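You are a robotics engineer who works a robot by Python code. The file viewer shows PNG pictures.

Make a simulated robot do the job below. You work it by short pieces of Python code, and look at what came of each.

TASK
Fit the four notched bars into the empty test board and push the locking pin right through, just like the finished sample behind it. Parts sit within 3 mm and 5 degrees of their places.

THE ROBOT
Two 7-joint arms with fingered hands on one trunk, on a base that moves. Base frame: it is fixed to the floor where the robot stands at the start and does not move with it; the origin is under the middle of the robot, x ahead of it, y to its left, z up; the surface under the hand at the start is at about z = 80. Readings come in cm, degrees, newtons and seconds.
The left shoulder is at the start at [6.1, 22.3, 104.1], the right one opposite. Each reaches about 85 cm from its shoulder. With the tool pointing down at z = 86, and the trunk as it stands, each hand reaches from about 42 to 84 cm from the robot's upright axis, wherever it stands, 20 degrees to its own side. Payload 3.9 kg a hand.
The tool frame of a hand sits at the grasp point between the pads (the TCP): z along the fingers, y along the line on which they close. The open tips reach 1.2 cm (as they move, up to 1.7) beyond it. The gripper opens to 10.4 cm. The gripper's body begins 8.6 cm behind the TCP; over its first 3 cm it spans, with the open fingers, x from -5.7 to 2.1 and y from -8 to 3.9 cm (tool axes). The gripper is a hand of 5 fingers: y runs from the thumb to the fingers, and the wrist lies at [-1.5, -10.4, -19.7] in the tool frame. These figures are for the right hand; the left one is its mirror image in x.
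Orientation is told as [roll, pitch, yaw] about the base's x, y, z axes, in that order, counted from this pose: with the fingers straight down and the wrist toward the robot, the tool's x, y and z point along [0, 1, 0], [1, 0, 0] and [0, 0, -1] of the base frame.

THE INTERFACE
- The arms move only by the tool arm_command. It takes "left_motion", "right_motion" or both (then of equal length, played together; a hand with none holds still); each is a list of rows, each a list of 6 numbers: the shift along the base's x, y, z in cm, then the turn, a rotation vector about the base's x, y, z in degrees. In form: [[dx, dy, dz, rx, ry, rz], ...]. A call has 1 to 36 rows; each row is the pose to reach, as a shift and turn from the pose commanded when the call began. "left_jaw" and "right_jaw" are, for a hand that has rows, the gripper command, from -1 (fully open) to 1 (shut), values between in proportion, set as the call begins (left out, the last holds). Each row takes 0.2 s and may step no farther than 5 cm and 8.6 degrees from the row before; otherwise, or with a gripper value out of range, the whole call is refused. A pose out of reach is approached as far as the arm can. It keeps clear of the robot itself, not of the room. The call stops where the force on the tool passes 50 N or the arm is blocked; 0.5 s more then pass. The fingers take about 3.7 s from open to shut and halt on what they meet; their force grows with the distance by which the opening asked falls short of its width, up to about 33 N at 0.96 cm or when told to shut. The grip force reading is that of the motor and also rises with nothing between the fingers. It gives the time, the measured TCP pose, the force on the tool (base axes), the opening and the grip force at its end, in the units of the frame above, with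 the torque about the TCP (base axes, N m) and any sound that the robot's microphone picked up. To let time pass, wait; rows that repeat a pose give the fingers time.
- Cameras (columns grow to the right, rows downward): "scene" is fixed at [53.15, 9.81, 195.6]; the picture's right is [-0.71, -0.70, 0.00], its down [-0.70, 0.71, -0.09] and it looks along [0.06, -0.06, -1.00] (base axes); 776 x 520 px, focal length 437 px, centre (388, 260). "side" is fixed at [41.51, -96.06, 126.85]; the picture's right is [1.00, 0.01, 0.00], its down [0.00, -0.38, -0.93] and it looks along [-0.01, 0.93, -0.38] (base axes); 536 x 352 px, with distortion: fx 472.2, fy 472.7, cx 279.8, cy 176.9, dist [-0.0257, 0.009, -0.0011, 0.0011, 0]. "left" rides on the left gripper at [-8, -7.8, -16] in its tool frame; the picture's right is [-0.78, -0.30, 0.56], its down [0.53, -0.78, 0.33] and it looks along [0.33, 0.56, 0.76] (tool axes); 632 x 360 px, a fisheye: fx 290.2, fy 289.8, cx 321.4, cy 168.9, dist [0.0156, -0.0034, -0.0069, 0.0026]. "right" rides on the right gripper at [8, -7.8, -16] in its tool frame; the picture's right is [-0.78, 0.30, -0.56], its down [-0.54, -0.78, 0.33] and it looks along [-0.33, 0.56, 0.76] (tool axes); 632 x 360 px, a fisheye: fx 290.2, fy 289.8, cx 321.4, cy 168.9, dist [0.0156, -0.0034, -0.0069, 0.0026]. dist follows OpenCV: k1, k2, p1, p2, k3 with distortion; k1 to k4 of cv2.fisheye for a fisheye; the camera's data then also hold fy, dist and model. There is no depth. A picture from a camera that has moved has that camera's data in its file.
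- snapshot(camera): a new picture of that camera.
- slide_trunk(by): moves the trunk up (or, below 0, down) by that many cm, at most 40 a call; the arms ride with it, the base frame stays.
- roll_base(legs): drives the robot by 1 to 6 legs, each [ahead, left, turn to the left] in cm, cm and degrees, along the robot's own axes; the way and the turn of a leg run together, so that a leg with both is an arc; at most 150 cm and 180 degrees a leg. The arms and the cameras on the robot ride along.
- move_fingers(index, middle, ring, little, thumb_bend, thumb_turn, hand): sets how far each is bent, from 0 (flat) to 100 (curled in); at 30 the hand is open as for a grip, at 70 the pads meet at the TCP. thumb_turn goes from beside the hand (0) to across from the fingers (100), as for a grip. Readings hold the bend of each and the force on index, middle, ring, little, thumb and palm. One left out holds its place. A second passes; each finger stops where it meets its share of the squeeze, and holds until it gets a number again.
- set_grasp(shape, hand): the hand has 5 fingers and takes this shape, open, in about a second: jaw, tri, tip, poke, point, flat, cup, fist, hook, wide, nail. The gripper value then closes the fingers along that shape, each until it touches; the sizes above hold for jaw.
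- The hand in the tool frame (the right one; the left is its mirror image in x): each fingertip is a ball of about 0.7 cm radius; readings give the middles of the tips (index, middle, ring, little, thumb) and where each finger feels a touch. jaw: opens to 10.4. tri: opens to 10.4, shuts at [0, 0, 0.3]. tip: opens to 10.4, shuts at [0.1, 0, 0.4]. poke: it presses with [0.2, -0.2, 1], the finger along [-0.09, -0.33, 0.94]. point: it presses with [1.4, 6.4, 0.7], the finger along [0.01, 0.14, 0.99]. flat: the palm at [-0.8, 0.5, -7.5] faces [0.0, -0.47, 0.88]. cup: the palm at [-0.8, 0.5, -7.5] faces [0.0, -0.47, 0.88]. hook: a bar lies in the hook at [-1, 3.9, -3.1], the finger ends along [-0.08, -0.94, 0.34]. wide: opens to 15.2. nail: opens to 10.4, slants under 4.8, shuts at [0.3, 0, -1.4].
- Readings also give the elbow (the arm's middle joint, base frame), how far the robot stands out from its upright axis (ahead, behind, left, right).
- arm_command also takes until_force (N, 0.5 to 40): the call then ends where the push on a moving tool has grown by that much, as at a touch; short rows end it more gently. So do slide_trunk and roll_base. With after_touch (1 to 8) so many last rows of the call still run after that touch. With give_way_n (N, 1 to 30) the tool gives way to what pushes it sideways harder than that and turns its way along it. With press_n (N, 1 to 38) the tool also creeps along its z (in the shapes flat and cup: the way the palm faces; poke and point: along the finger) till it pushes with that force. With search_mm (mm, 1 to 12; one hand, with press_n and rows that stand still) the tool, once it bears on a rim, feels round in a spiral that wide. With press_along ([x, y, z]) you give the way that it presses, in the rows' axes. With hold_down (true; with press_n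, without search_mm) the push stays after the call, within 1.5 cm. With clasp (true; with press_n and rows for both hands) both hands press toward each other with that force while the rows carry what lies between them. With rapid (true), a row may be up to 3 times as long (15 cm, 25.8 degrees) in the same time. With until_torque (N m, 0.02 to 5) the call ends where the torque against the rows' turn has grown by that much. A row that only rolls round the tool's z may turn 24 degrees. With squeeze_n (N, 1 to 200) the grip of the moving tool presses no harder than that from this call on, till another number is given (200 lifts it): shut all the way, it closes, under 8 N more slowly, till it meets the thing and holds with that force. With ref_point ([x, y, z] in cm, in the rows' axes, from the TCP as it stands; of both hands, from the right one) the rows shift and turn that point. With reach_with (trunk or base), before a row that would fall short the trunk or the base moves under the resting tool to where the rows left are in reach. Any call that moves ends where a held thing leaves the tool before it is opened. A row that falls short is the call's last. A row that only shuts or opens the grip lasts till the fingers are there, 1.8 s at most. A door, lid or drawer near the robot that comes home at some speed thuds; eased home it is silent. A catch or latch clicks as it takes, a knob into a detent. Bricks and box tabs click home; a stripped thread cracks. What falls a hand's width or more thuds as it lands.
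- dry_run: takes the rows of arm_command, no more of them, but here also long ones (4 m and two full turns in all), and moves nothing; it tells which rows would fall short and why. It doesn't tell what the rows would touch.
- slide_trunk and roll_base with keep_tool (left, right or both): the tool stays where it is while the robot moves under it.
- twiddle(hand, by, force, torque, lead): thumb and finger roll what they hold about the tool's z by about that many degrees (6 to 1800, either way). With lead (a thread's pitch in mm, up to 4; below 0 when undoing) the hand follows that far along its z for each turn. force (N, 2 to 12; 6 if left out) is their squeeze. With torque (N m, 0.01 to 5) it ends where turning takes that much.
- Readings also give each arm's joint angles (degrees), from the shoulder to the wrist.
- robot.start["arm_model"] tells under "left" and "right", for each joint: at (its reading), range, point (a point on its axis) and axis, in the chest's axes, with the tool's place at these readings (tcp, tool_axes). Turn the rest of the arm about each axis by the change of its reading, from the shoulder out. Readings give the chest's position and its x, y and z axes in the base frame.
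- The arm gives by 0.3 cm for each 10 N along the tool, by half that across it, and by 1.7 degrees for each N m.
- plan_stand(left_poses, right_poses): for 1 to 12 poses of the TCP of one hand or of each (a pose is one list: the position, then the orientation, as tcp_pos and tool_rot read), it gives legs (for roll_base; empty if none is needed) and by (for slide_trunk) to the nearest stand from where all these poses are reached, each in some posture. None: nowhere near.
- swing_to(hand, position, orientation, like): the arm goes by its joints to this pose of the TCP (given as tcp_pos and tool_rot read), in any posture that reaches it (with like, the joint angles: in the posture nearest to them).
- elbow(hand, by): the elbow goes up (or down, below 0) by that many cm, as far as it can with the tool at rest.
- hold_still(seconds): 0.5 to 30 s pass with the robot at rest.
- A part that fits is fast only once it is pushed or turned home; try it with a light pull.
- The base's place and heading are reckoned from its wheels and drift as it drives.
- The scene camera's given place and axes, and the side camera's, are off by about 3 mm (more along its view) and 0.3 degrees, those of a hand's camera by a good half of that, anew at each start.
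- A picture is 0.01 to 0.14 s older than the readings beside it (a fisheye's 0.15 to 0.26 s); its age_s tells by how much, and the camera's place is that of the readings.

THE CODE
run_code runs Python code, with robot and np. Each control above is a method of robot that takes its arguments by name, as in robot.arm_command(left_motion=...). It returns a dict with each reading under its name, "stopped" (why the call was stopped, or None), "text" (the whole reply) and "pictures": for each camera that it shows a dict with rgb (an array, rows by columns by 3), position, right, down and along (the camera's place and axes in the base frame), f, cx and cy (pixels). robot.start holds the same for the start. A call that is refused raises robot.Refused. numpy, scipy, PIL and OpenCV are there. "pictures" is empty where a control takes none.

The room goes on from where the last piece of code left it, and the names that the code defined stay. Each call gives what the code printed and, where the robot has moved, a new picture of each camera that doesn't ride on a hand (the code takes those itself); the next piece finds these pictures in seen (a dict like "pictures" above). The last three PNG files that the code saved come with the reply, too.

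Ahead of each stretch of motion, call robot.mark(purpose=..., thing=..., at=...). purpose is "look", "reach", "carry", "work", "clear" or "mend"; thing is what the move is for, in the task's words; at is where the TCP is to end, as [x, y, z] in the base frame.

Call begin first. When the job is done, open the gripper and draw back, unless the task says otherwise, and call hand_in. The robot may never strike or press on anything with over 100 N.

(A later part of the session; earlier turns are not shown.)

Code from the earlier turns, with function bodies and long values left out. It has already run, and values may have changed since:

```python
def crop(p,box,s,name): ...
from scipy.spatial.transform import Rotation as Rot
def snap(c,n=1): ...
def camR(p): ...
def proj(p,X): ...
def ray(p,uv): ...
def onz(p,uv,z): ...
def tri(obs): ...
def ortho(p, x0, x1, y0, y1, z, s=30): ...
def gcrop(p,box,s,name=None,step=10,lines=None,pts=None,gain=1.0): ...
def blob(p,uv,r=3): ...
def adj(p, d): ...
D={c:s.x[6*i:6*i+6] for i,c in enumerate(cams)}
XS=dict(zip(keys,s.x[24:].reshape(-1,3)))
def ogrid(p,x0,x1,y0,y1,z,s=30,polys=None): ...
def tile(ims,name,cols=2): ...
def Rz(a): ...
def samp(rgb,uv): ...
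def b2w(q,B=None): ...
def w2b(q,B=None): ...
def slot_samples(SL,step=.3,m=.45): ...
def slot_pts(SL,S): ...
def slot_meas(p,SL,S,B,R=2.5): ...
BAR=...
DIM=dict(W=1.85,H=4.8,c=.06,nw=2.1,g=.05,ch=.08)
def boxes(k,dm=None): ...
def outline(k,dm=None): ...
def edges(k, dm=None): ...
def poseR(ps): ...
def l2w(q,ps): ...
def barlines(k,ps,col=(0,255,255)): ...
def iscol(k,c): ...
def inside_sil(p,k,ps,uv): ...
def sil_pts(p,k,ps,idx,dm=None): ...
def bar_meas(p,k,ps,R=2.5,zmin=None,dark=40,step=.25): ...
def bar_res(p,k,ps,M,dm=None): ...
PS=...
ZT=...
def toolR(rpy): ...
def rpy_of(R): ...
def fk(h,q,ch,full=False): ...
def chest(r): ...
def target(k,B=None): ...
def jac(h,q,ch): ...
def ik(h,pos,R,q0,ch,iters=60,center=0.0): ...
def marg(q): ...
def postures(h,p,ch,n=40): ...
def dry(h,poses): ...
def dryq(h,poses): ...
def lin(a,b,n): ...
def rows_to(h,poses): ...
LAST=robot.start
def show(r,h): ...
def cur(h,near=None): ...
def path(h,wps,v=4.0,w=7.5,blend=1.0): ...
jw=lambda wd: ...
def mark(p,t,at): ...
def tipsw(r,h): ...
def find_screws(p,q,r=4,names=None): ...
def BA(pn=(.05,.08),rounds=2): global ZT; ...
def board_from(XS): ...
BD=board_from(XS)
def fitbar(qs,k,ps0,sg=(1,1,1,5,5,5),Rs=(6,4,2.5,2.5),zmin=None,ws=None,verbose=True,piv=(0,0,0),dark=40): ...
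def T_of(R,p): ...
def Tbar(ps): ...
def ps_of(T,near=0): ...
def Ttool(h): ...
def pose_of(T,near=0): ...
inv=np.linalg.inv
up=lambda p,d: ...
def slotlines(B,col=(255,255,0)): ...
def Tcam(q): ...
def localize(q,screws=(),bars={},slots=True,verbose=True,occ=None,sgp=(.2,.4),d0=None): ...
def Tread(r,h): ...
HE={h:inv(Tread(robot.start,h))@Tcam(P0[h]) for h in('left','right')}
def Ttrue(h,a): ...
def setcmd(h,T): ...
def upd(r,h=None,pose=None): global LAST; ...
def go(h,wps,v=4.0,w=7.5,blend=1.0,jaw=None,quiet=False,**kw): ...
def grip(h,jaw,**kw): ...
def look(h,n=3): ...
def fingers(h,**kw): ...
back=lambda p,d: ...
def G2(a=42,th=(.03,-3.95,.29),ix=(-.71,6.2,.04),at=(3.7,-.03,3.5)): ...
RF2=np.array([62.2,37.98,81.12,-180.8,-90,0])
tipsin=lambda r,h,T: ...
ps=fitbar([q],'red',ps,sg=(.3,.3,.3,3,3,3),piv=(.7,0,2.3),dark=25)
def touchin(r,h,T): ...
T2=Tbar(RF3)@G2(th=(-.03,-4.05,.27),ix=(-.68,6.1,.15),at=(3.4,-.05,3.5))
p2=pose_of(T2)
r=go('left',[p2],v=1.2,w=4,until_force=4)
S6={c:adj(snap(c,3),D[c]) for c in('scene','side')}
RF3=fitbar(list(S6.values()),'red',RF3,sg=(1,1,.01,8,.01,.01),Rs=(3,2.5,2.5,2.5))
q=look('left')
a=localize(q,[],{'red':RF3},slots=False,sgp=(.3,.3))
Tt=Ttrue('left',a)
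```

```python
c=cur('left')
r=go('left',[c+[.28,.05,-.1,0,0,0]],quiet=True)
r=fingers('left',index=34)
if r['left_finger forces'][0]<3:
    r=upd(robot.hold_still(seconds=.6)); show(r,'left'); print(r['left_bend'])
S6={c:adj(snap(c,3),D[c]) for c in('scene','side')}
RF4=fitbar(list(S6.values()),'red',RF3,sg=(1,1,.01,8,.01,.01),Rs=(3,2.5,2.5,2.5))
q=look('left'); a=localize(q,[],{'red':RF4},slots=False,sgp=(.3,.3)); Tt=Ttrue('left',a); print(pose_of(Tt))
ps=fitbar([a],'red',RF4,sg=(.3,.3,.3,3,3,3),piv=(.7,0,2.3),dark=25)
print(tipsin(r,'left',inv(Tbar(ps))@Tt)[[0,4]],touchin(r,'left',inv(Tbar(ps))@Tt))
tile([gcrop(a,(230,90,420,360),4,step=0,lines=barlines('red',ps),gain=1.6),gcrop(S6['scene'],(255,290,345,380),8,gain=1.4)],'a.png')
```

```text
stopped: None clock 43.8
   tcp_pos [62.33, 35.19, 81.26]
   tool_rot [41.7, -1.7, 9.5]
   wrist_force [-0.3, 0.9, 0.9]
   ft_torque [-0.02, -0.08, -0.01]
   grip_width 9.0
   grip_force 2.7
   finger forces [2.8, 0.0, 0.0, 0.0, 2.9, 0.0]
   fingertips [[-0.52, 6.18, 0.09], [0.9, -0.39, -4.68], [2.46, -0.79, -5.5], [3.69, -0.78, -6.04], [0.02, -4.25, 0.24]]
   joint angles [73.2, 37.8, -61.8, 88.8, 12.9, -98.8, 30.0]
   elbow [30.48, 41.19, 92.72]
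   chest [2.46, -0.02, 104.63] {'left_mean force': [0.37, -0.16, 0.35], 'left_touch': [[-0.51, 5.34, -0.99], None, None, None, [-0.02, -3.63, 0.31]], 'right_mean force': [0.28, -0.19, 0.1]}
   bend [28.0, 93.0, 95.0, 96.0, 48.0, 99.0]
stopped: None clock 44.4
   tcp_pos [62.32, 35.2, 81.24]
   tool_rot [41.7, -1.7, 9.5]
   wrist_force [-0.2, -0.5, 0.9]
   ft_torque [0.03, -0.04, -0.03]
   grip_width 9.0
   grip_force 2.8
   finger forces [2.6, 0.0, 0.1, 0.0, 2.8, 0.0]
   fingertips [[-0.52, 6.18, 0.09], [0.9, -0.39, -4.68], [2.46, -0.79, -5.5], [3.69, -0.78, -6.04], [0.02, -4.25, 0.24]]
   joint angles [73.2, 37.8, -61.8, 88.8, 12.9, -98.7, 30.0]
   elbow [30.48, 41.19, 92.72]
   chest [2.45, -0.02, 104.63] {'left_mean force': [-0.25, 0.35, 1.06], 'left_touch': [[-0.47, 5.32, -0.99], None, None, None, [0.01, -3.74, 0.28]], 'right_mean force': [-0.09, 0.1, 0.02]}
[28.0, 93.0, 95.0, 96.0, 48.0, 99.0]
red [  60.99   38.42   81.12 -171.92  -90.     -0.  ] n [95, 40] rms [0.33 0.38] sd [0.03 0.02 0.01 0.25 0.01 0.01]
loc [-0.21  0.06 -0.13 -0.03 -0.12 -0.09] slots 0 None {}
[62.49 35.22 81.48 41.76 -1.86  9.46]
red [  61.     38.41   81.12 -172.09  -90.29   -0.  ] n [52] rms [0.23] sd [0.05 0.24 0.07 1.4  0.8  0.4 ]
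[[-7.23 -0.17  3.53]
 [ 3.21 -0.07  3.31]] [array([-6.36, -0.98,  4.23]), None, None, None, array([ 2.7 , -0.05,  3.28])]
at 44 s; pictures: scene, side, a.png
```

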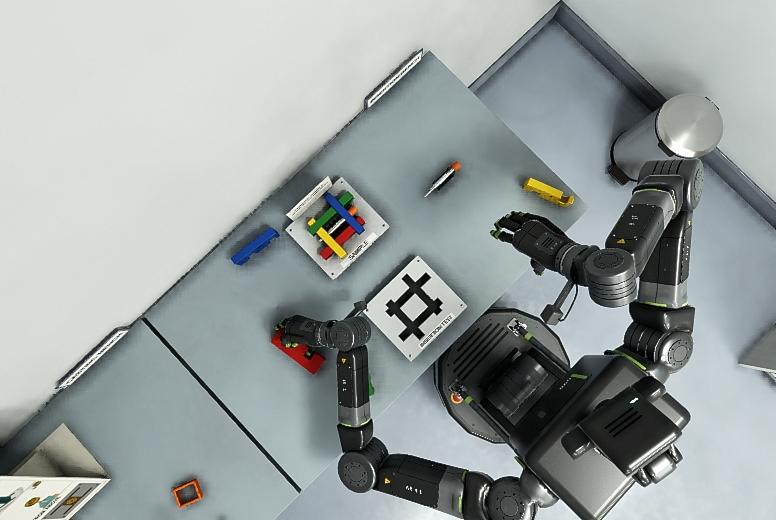

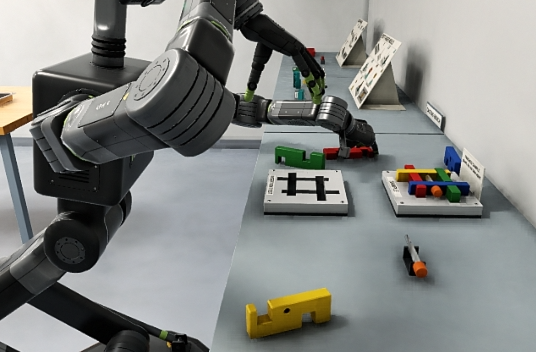

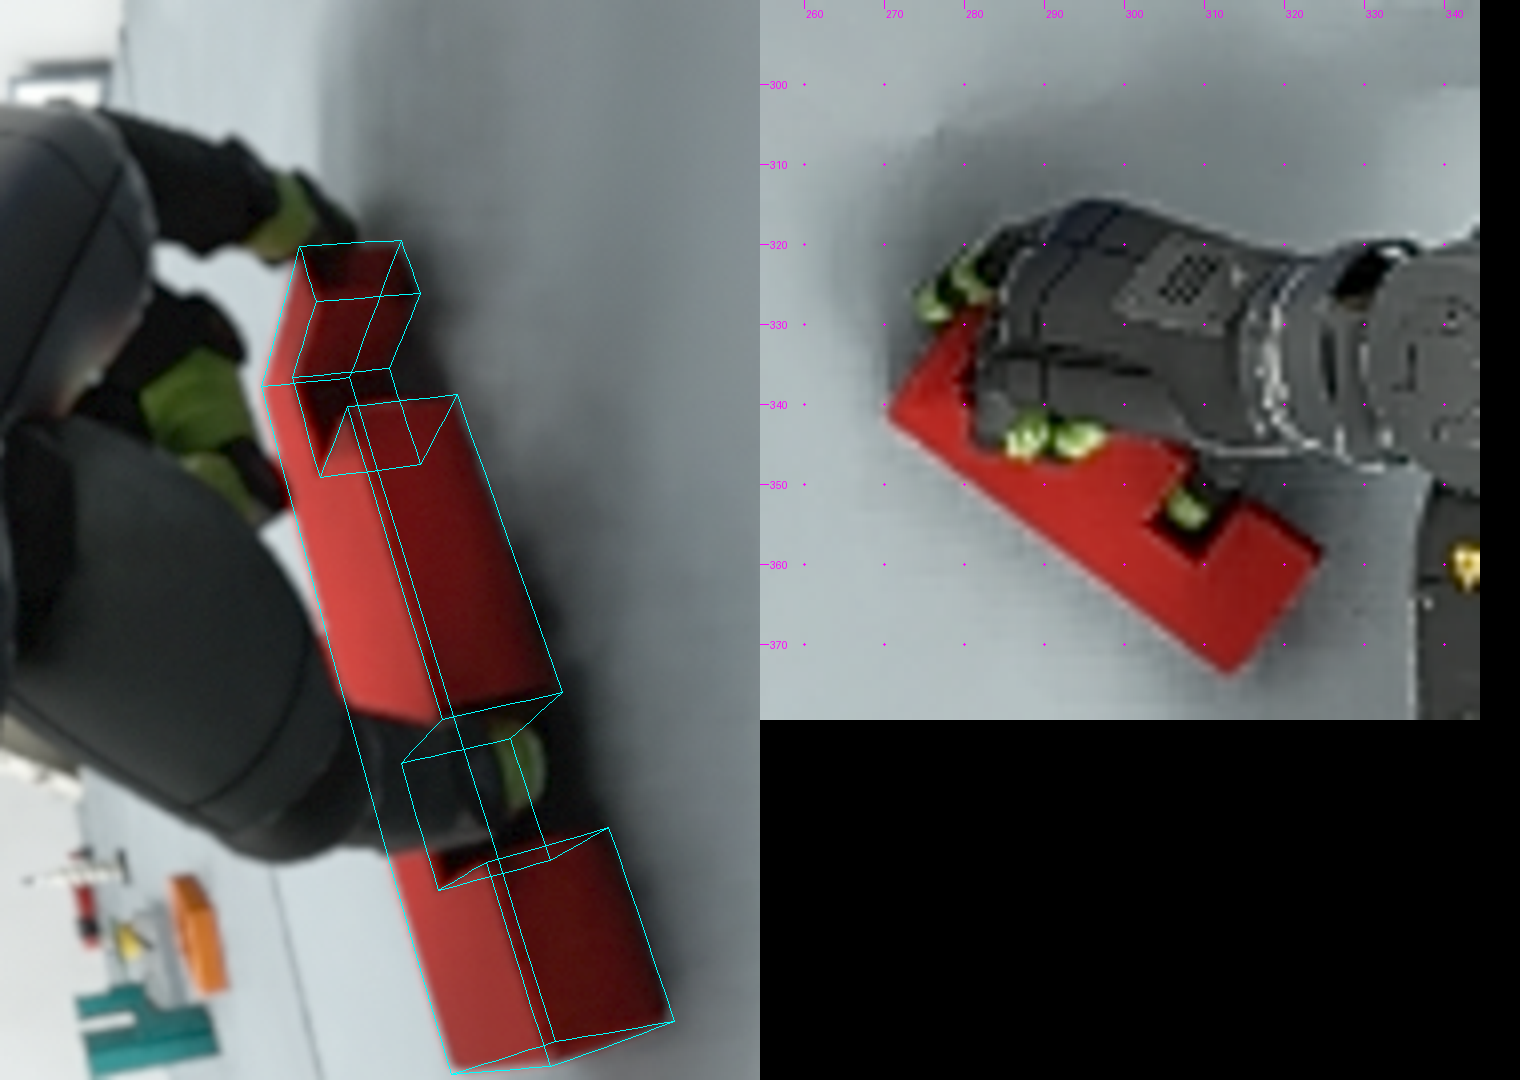

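```python
setcmd('left',Tt)
piv=l2w([0,.9,.05],RF4); ax=poseR(RF4)[:,0]
def about(T,piv,ax,ang):
    R=Rot.from_rotvec(np.array(ax)*np.radians(ang)).as_matrix(); return T_of(R,piv-R@piv)@T
RU=ps_of(about(Tbar(RF4),piv,ax,90),-172); print(RU)
wps=[up(pose_of(about(Tt,piv,ax,an)),.08) for an in np.linspace(5,89,15)]
print(wps[-1],dryq('left',wps))
mark('mend','red notched bar',wps[-1])
r=go('left',wps,w=6.5,blend=0)
S6={c:adj(snap(c,3),D[c]) for c in('scene','side')}
q=look('left')
ps=fitbar([q]+list(S6.values()),'red',RU,sg=(.3,.3,.3,3,5,3),piv=(.7,0,3.3),dark=25)
tile([gcrop(q,(230,90,470,360),3.5,step=0,lines=barlines('red',ps),gain=1.3),gcrop(S6['side'],(310,100,400,180),8,gain=1.2)],'a.png')
```

```text
[  60.87   39.26   80.17 -171.92   -0.     -0.  ]
[ 61.85  39.71  83.65 -47.2    1.35   9.97] every row is in reach
aim [ 61.85  39.71  83.65 -47.2    1.35   9.97] 16 rows
stopped: None clock 48.0
   tcp_pos [61.7, 39.8, 83.75]
   tool_rot [-47.1, 1.4, 9.9]
   wrist_force [-0.4, 0.4, 1.9]
   ft_torque [-0.02, -0.07, 0.01]
   grip_width 9.0
   grip_force 2.4
   finger forces [3.5, 0.1, 0.0, 0.0, 2.6, 0.0]
   fingertips [[-0.52, 6.18, 0.09], [0.9, -0.39, -4.68], [2.46, -0.79, -5.5], [3.69, -0.78, -6.04], [0.02, -4.25, 0.24]]
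   joint angles [47.6, 52.0, -11.9, 71.9, 88.8, -64.6, 16.4]
   elbow [20.09, 48.15, 89.05]
   chest [2.32, 0.1, 104.67] {'left_touch': [[-0.68, 5.31, -1.02], None, None, None, [-0.15, -3.61, 0.37]], "left joints allow a turn about the tool's z of": [60.0, -110.0]}
red [  61.2    39.5    80.21 -171.47   -3.98    0.39] n [112, 131, 125] rms [0.61 0.59 0.49] sd [0.01 0.01 0.01 0.08 0.21 0.18]
at 48 s; pictures: scene, side, a.png
```

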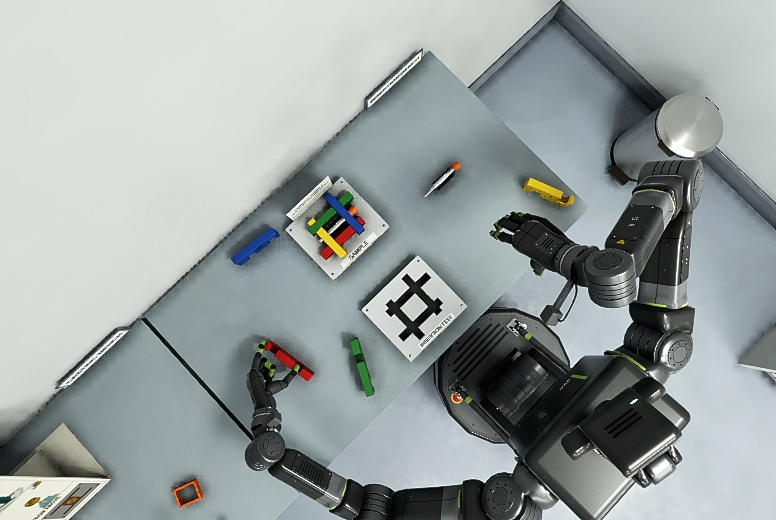

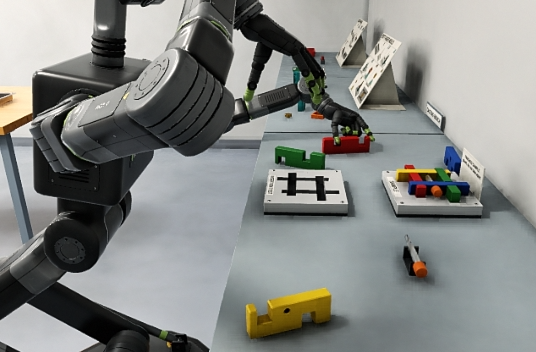

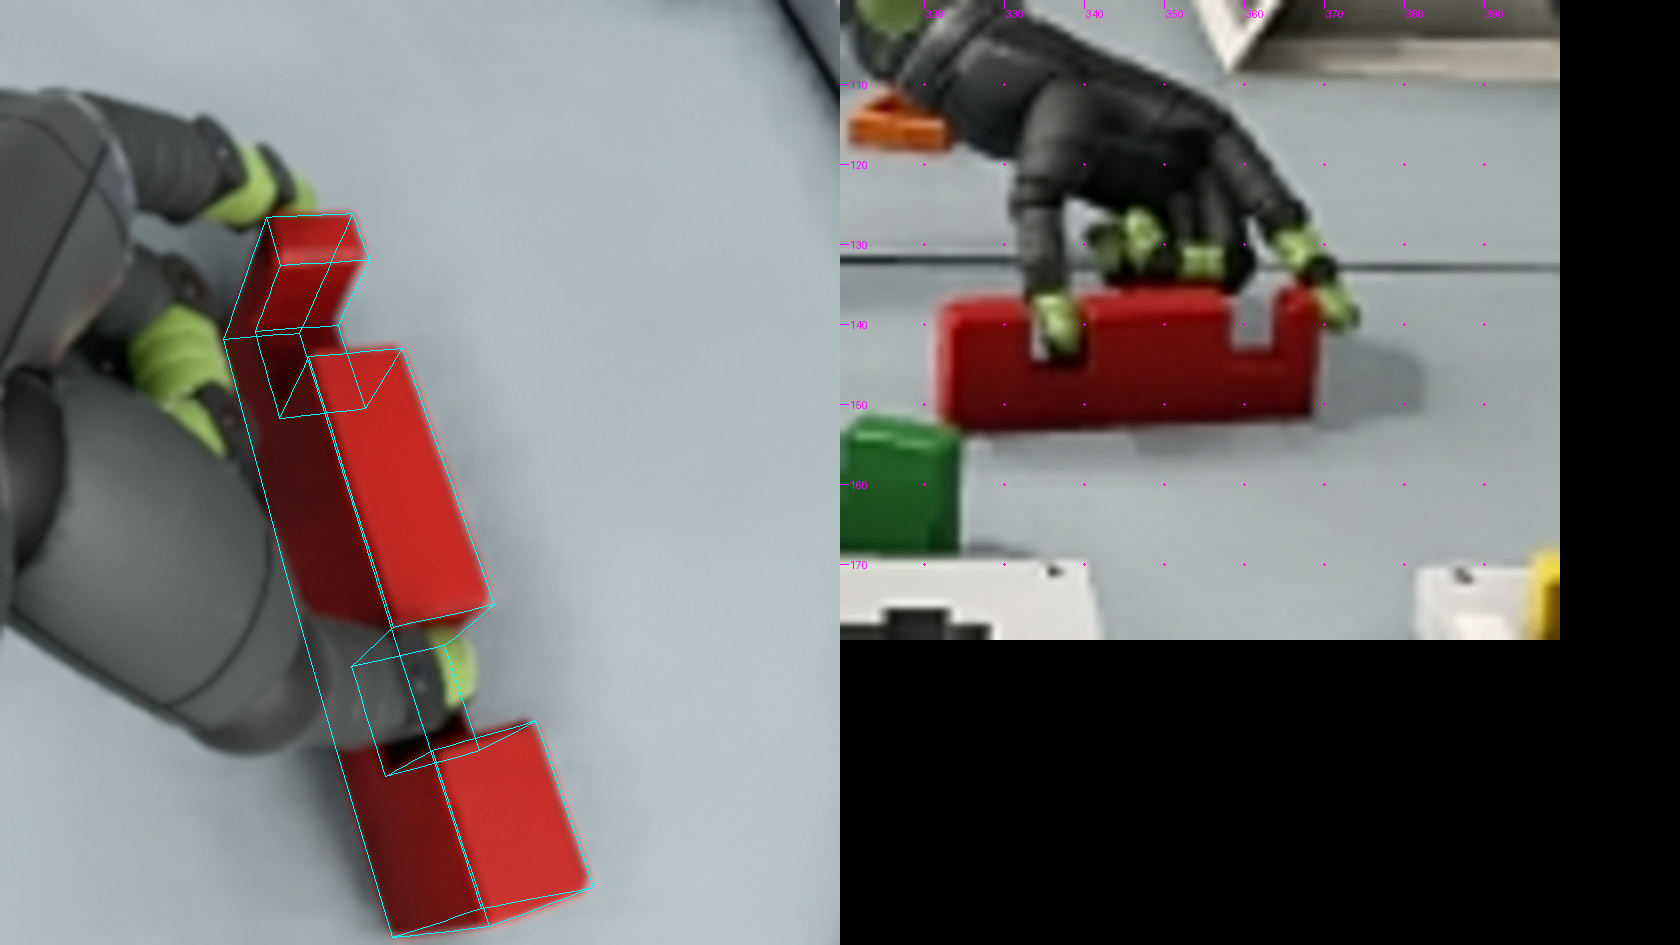

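```python
def gpose(k,ps,u,depth,flip,near=0):
    # flip=+1: tool x along +u
    R=np.array([[flip,0,0],[0,-flip,0],[0,0,-1.]]).T
    return pose_of(Tbar(ps)@T_of(R,[u,0,DIM['H']-depth]),near)
RU=np.array([ps[0],ps[1],ZT,ps[3],0,0])
gp=gpose('red',RU,-.65,1.0,1); E=gpose('red',target('red'),-.65,1.0,1); print(gp,E)
c=cur('left'); c1=c+np.r_[.35*poseR(RU)[:,0],0,0,0]
w=[up(c1,.3),up(back(c1,1.5),2.2),up(back(c1,1.5),6),up(gp,6),up(gp,4)]
print(dryq('left',w[:3]+lin(w[2],w[3],10)+[gp,up(gp,6)]+lin(up(gp,6),up(E,5),10)+[E]))
mark('mend','red notched bar',gp)
r=fingers('left',index=20)
r=go('left',w[:2],v=1.2,blend=.2)
S6={c:adj(snap(c,3),D[c]) for c in('scene','side')}
RU=fitbar(list(S6.values()),'red',RU,sg=(1,1,.01,8,.01,.01),Rs=(3,2.5,2.5,2.5))
```

```text
[61.84 39.6  83.77  0.    0.   98.53] [43.34  6.56 84.73  0.    0.   -1.8 ]
every row is in reach
stopped: None clock 49.3
   tcp_pos [61.8, 39.75, 83.56]
   tool_rot [-47.1, 1.6, 9.9]
   wrist_force [-0.4, 0.8, 0.5]
   ft_torque [-0.04, 0.0, 0.01]
   grip_width 9.35
   grip_force 0.1
   finger forces [0.2, 0.0, 0.1, 0.1, 0.4, 0.0]
   fingertips [[-0.53, 6.6, 0.01], [0.9, -0.39, -4.68], [2.46, -0.79, -5.5], [3.69, -0.78, -6.04], [-0.08, -4.28, 0.32]]
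   joint angles [47.6, 52.0, -12.1, 71.9, 88.6, -64.7, 16.4]
   elbow [20.16, 47.92, 88.74]
   chest [2.35, 0.11, 104.67] {'left_mean force': [0.01, 0.34, 1.09], 'left_touch': [None, None, None, None, [-0.13, -3.49, 0.29]], 'right_mean force': [-0.03, -0.11, -0.28]}
   bend [24.0, 93.0, 95.0, 96.0, 52.0, 98.0]
aim [ 61.34  40.74  86.87 -47.2    1.35   9.97] 5 rows
stopped: None clock 51.0
   tcp_pos [61.42, 40.68, 86.81]
   tool_rot [-47.1, 1.6, 9.9]
   wrist_force [-0.4, -0.3, -0.3]
   ft_torque [0.0, 0.0, -0.01]
   grip_width 10.04
   grip_force 0.1
   finger forces [0.0, 0.0, 0.1, 0.1, 0.0, 0.0]
   fingertips [[-0.77, 7.26, -0.32], [0.9, -0.39, -4.68], [2.46, -0.79, -5.5], [3.69, -0.78, -6.04], [-0.04, -4.26, 0.33]]
   joint angles [50.3, 53.9, -11.6, 72.4, 89.2, -68.0, 18.3]
   elbow [20.51, 48.73, 90.19]
   chest [2.35, 0.11, 104.67] {"left joints allow a turn about the tool's z of": [60.0, -110.0]}
red [  61.13   38.9    80.21 -174.39    0.      0.  ] n [151, 177] rms [0.19 0.27] sd [0.01 0.01 0.01 0.18 0.01 0.01]
at 51 s; pictures: scene, side
```

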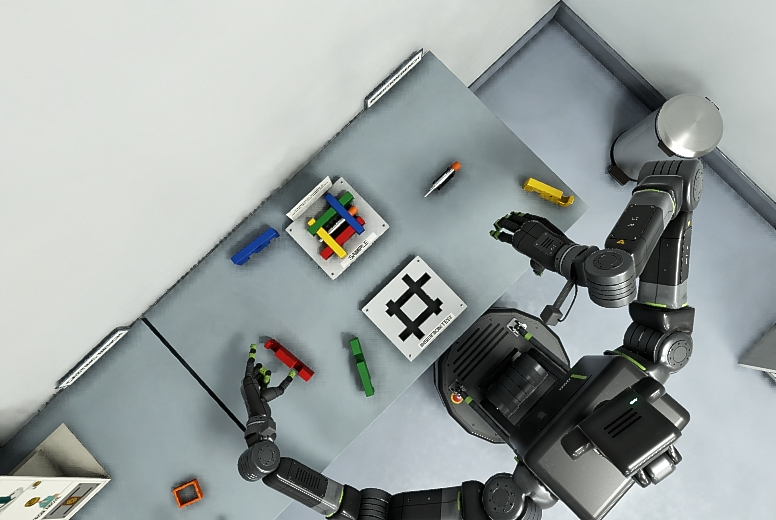

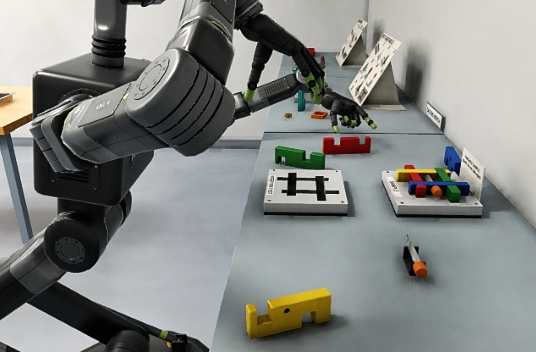

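```python
def track(h,poses):
    q=np.array(LAST[h+'_joint angles']); ch=chest(LAST); out=[]
    for p in poses:
        q,e,pts=ik(h,np.array(p[:3]),toolR(p[3:]),q,ch,center=.02); out.append(np.r_[q,pts[3],e])
    return np.array(out)
gp=gpose('red',RU,-.65,1.0,1); c=cur('left')
m=up(c,2.5); m[3]+=12; m[5]+=15
w=[m,up(gp,4.6)]
tr=track('left',path('left',w)); print(tr.round()[::3])
if tr[:,9].min()>87:
    mark('reach','red notched bar',gp)
    r=go('left',w,v=3,w=8)
    r=upd(robot.set_grasp(shape='jaw',hand='left')); print(r['clock'],r['left_bend'],r['left_fingertips'])
    q=look('left'); a=localize(q,[],{'red':RU},slots=False,sgp=(.3,.3)); Tt=Ttrue('left',a); print(pose_of(Tt))
    gcrop(a,(0,0,632,360),2.4,'a.png',step=0,lines=barlines('red',RU))
```

```text
[[  50.   54.  -12.   74.   88.  -67.   21.   20.   49.   90.    0.]
 [  53.   60.  -20.   89.   66.  -67.   49.   19.   50.   93.    0.]
 [  61.   56.  -29.   97.   44.  -83.   73.   22.   49.   93.    0.]
 [  71.   48.  -38.   93.   31. -103.   86.   27.   46.   94.    0.]
 [  87.   42.  -60.   78.   36. -114.  102.   31.   43.   99.    0.]
 [ 101.   36.  -82.   64.   53. -115.  113.   34.   40.  104.    0.]]
aim [61.77 38.97 88.36 -0.    0.   95.61] 15 rows
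stopped: None clock 54.4
   tcp_pos [61.66, 38.96, 88.35]
   tool_rot [-0.2, 0.2, 95.7]
   wrist_force [0.6, 1.1, -0.1]
   ft_torque [-0.01, 0.01, 0.01]
   grip_width 10.03
   grip_force 0.0
   finger forces [0.0, 0.0, 0.0, 0.0, 0.0, 0.0]
   fingertips [[-0.77, 7.26, -0.32], [0.9, -0.39, -4.68], [2.46, -0.79, -5.5], [3.69, -0.78, -6.04], [-0.04, -4.26, 0.33]]
   joint angles [100.1, 37.2, -81.2, 65.1, 52.3, -115.5, 113.2]
   elbow [33.3, 40.72, 104.39]
   chest [2.49, 0.04, 104.79] {"left joints allow a turn about the tool's z of": [180.0, -40.0]}
55.3 [31.0, 33.0, 34.0, 42.0, 35.0, 97.0] [[-0.65, 5.96, 0.29], [1.12, 5.54, 0.4], [2.71, 5.38, 0.15], [4.34, 4.76, -1.39], [0.05, -5.83, 0.26]]
loc [-0.02  0.46 -0.03 -0.08 -0.06 -0.04] slots 0 None {}
[61.58 38.84 88.18  0.02  0.11 95.69]
at 56 s; pictures: scene, side, a.png
```

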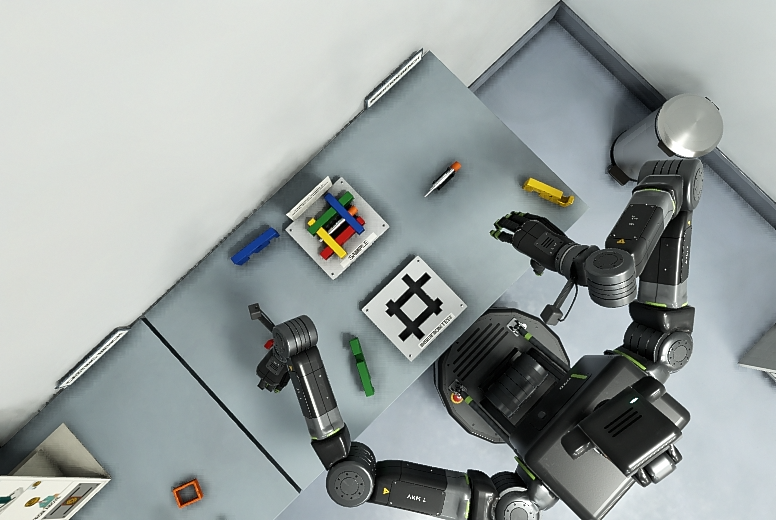

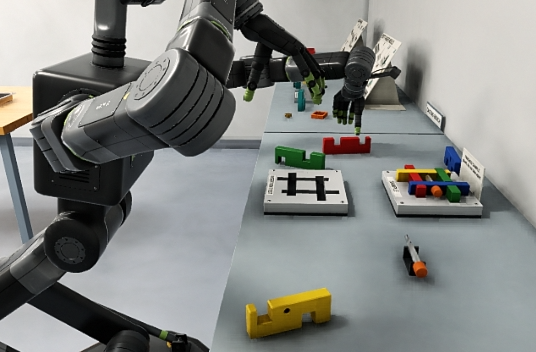

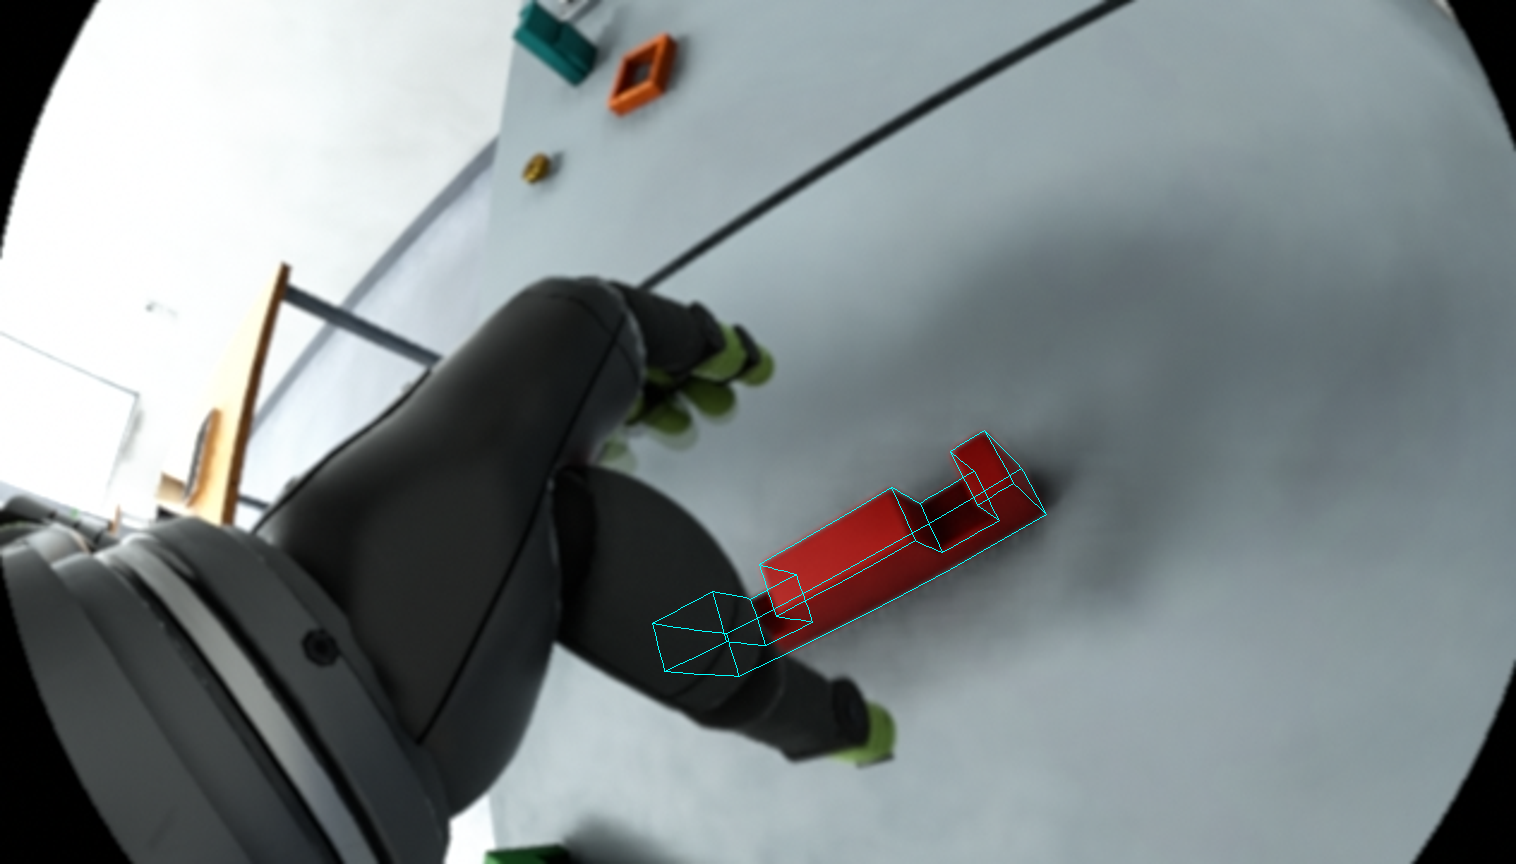

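```python
setcmd('left',Tt)
r=go('left',[gp],v=1.0,jaw=jw(4.0),quiet=True)
q=look('left'); a=localize(q,[],{'red':RU},slots=False,sgp=(.3,.3)); Tt=Ttrue('left',a); e=(inv(Tbar(RU))@Tt)[:3,3]; print('tcp in bar',e,pose_of(Tt))
if abs(e[1])<.2 and abs(e[2]-3.55)<.2:
    r=grip('left',jw(1.25),squeeze_n=12)
    q=look('left'); Tt=Ttrue('left',q)
    ps=fitbar([q],'red',RU,sg=(.3,.3,.2,3,3,3),piv=(-.6,0,3.2))
    print(tipsin(r,'left',inv(Tbar(ps))@Tt),touchin(r,'left',inv(Tbar(ps))@Tt))
    gcrop(q,(200,60,500,330),4,'a.png',step=0,lines=barlines('red',ps))
```

```text
loc [-0.17  0.22 -0.1  -0.13 -0.19 -0.07] slots 0 None {}
tcp in bar [-0.59 -0.08  3.74] [61.71 39.04 83.95  0.19  0.13 95.6 ]
stopped: None clock 61.1
   tcp_pos [61.86, 38.97, 83.82]
   tool_rot [-0.1, 0.2, 95.5]
   wrist_force [0.9, 0.5, -0.3]
   ft_torque [0.03, -0.04, -0.01]
   grip_width 1.82
   grip_force 11.4
   finger forces [6.2, 2.0, 1.6, 0.1, 9.6, 0.0]
   fingertips [[-0.52, 1.52, 0.43], [1.01, 1.54, 0.35], [2.83, 1.32, 0.0], [4.26, 1.33, -1.26], [-0.06, -1.37, 0.22]]
   joint angles [98.1, 37.6, -86.0, 65.1, 54.7, -110.1, 116.7]
   elbow [33.01, 40.95, 103.1]
   chest [2.57, 0.07, 104.68] {'left_mean force': [-0.05, -0.09, -0.04], 'left_touch': [[-0.62, 1.17, 0.4], [1.1, 1.06, 0.35], [2.67, 0.81, 0.01], None, [0.05, -0.93, 0.21]], 'right_mean force': [0.08, 0.12, -0.09], "left joints allow a turn about the tool's z of": [180.0, -40.0]}
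red [  61.37   39.05   80.11 -168.54    1.73    0.01] n [73] rms [0.22] sd [0.02 0.02 0.03 0.12 0.29 0.19]
[[-1.31 -1.46  3.28]
 [ 0.21 -1.64  3.37]
 [ 2.04 -1.6   3.72]
 [ 3.46 -1.72  4.98]
 [-0.55  1.37  3.41]] [array([-1.37, -1.1 ,  3.3 ]), array([ 0.35, -1.17,  3.36]), array([ 1.94, -1.08,  3.69]), None, array([-0.49,  0.92,  3.44])]
at 61 s; pictures: scene, side, a.png
```

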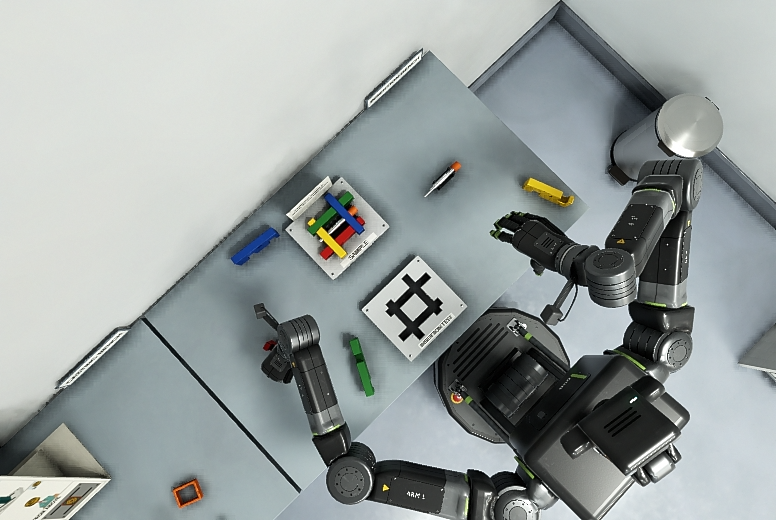

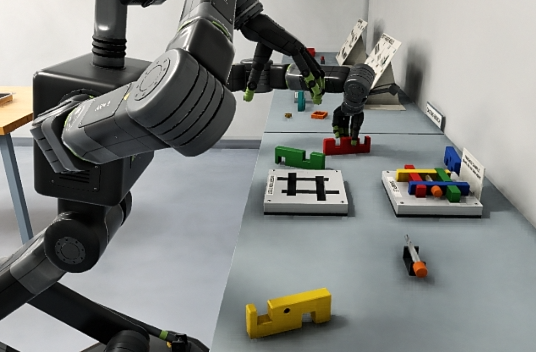

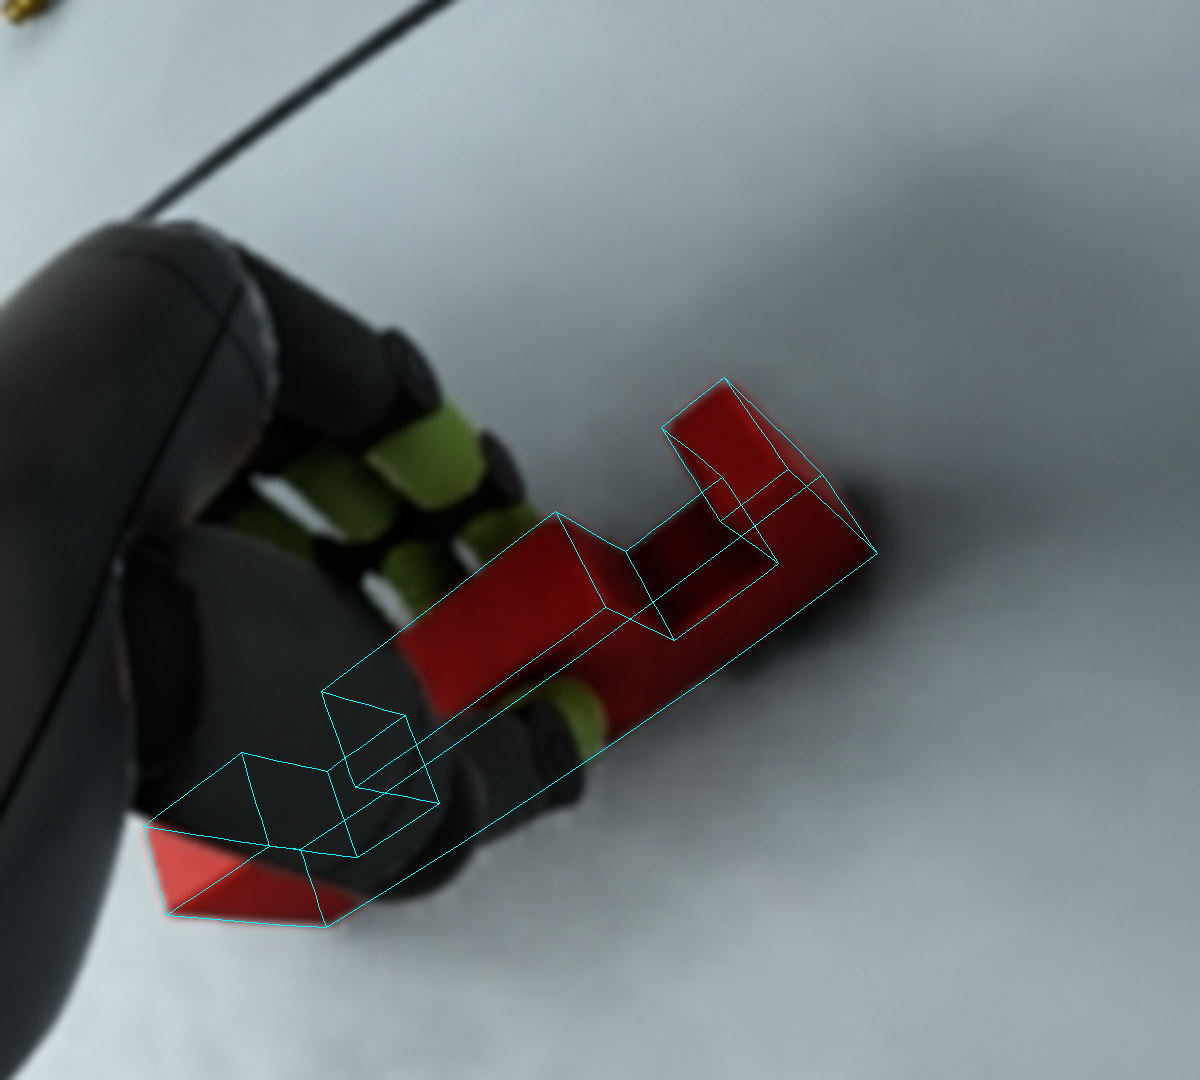

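```python
G=inv(Tt)@Tbar(ps); E=pose_of(Tbar(target('red'))@inv(G)); print(E)
mark('carry','red notched bar',E)
r=go('left',[up(cur('left'),.7)],v=.6)
q=look('left'); Tt=Ttrue('left',q)
ps=fitbar([q],'red',ps_of(Tt@G,-170),sg=(.3,.3,.2,3,3,3),piv=(-.6,0,3.2))
G=inv(Tt)@Tbar(ps); E=pose_of(Tbar(target('red'))@inv(G)); print(E)
print(touchin(r,'left',inv(G)))
gcrop(q,(200,60,500,330),3,'a.png',step=0,lines=barlines('red',ps))
```

```text
[43.33  6.57 84.85  0.21 -1.57 -7.85]
aim [61.77 38.97 84.46 -0.    0.   95.61] 4 rows
stopped: None clock 62.3
   tcp_pos [62.06, 38.96, 84.72]
   tool_rot [-0.2, 0.2, 95.4]
   wrist_force [0.1, 0.3, -0.8]
   ft_torque [0.04, -0.04, 0.01]
   grip_width 1.7
   grip_force 12.0
   finger forces [6.0, 2.0, 1.6, 0.0, 9.8, 0.0]
   fingertips [[-0.52, 1.52, 0.43], [1.01, 1.54, 0.35], [2.78, 1.39, 0.02], [4.26, 1.33, -1.26], [-0.05, -1.5, 0.25]]
   joint angles [98.8, 37.3, -85.8, 64.8, 54.7, -110.8, 116.2]
   elbow [33.42, 40.48, 103.36]
   chest [2.57, 0.07, 104.68] {'left_touch': [[-0.69, 1.04, 0.43], [1.08, 1.03, 0.31], [2.79, 0.8, 0.01], None, [0.02, -0.98, 0.28]], "left joints allow a turn about the tool's z of": [180.0, -40.0]}
red [  61.42   38.97   80.9  -170.51    1.14   -0.69] n [77] rms [0.15] sd [0.02 0.01 0.03 0.12 0.27 0.19]
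[43.41  6.59 84.83 -0.55 -1.09 -5.85]
[array([-1.38, -1.06,  3.25]), array([ 0.39, -1.17,  3.35]), array([ 2.11, -1.06,  3.63]), None, array([-0.53,  0.91,  3.36])]
at 62 s; pictures: scene, side, a.png
```

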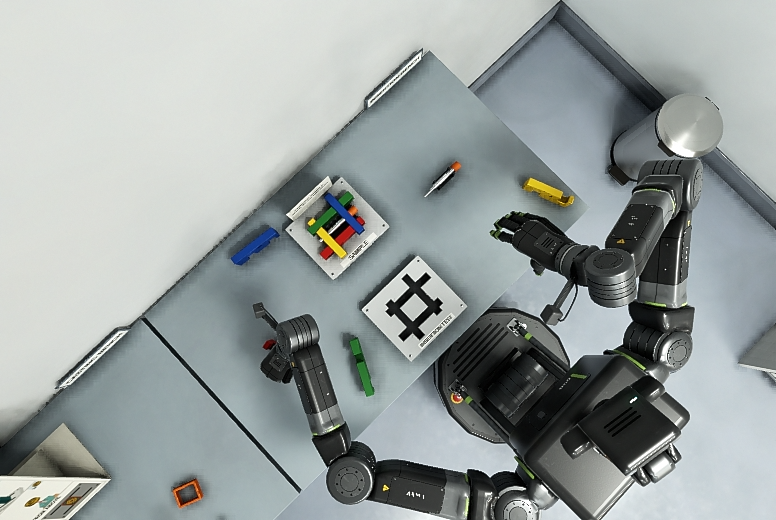

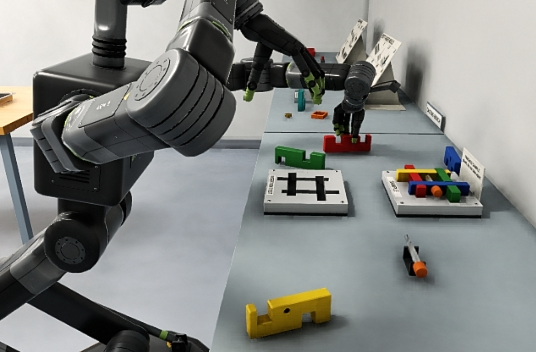

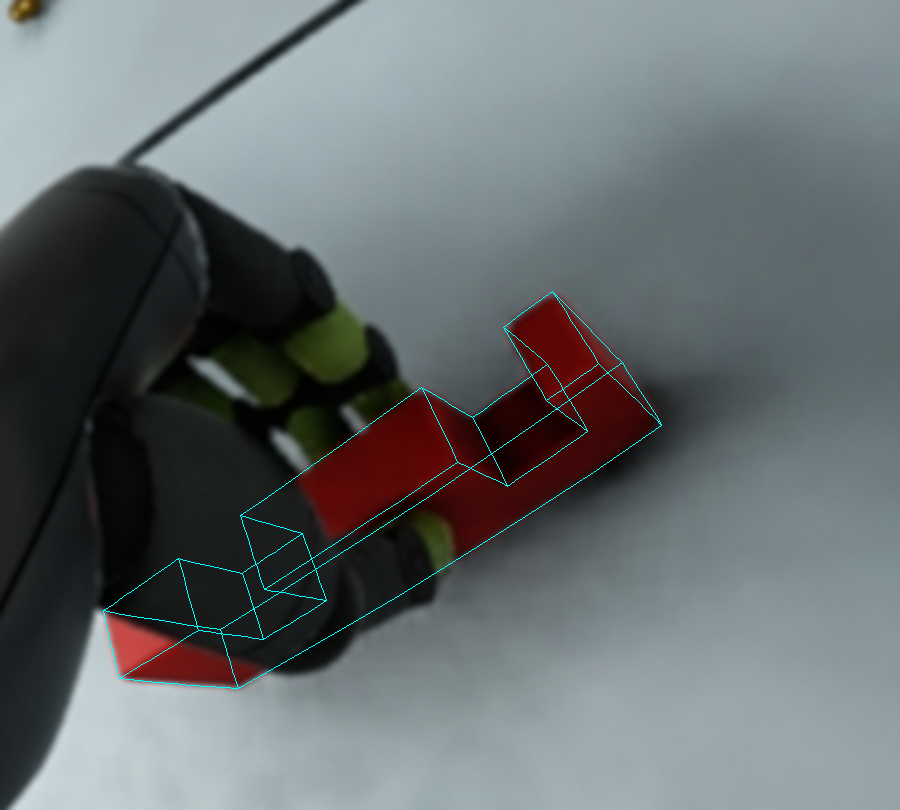

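```python
c=cur('left'); A=up(c,6); A[5]-=5
B=up(E,5.3); B[:2]+=[1.5,2.5]; B[5]+=8
r=go('left',[A,B,up(E,2.75)],v=2.5,w=7,blend=1.2)
PLACED={}
def gauge(h,k,screws=('FR','FL','NR','NL'),piv=(0,0,3.2),name='a.png',n=4):
    global G,Tt,A_,psb
    q=look(h,n); Tq=Ttrue(h,q); tg=target(k)
    ps=fitbar([q],k,ps_of(Tq@G,tg[3]),sg=(.15,.15,.15,3,3,3),piv=piv,dark=18,verbose=False)
    G0=inv(Tq)@Tbar(ps)
    occ=dict(PLACED); occ[k]=ps
    sc=[s for s in screws if not inside_sil(q,k,ps,proj(q,XS[s])[None])[0] and samp(q['rgb'],proj(q,XS[s])+np.array([[9,0],[-9,0],[0,9],[0,-9]])).min()>100]
    a=localize(q,sc,{},occ=occ); Tt=Ttrue(h,a); A_=a
    psb=fitbar([a],k,ps_of(Tt@G0,tg[3]),sg=(.15,.15,.15,3,3,3),piv=piv,dark=18,Rs=(3,2.5),zmin=83.25)
    G=inv(Tt)@Tbar(psb)
    print('tool',pose_of(Tt),'cmd',cur(h))
    ends=[(l2w([u,0,0],psb)-tg[:3])@poseR(tg)-[u,0,2] for u in BAR[k]['u']]
    print('ends off slot (u,v,height over board):',ends,'angles',psb[3:]-tg[3:])
    gcrop(a,(150,0,632,360),3,name,step=0,lines=barlines(k,psb)+slotlines(BD),pts=[XS[s] for s in sc])
gauge('left','red')
```

```text
aim [43.41  6.59 87.58 -0.55 -1.09 -5.85] 20 rows
stopped: None clock 67.2
   tcp_pos [43.63, 6.7, 87.67]
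   tool_rot [-0.5, -1.0, -5.6]
   wrist_force [0.4, -0.1, -0.5]
   ft_torque [0.0, 0.02, 0.01]
   grip_width 1.61
   grip_force 11.1
   finger forces [5.7, 2.1, 2.0, 0.1, 9.8, 0.1]
   fingertips [[-0.65, 1.49, 0.36], [1.1, 1.46, 0.43], [2.73, 1.36, 0.03], [4.26, 1.33, -1.26], [-0.01, -1.46, 0.22]]
   joint angles [108.4, 35.7, -91.2, 131.2, 59.2, -88.0, 91.1]
   elbow [33.76, 39.59, 107.95]
   chest [2.43, 0.04, 104.71] {'left_touch': [[-0.69, 1.09, 0.29], [1.08, 0.98, 0.38], [2.65, 0.92, 0.0], None, [0.1, -0.99, 0.19]], "left joints allow a turn about the tool's z of": [240.0, -90.0]}
loc [-0.12 -0.03 -0.05 -0.04  0.05  0.17] slots 118 0.16 {'FR': array([0.61, 0.03]), 'NL': array([0.82, 0.26]), 'NR': array([0.6 , 0.19])}
red [43.68  7.29 84.12 87.68  0.51  0.29] n [56] rms [0.34] sd [0.03 0.02 0.04 0.16 0.44 0.26]
tool [43.77  6.68 87.78 -0.5  -0.77 -5.73] cmd [43.41  6.59 87.58 -0.55 -1.09 -5.85]
ends off slot (u,v,height over board): [array([ 0.09, -0.26,  0.97]), array([ 0.09, -0.39,  0.9 ])] angles [-0.52  0.51  0.29]
at 67 s; pictures: scene, side, a.png
```

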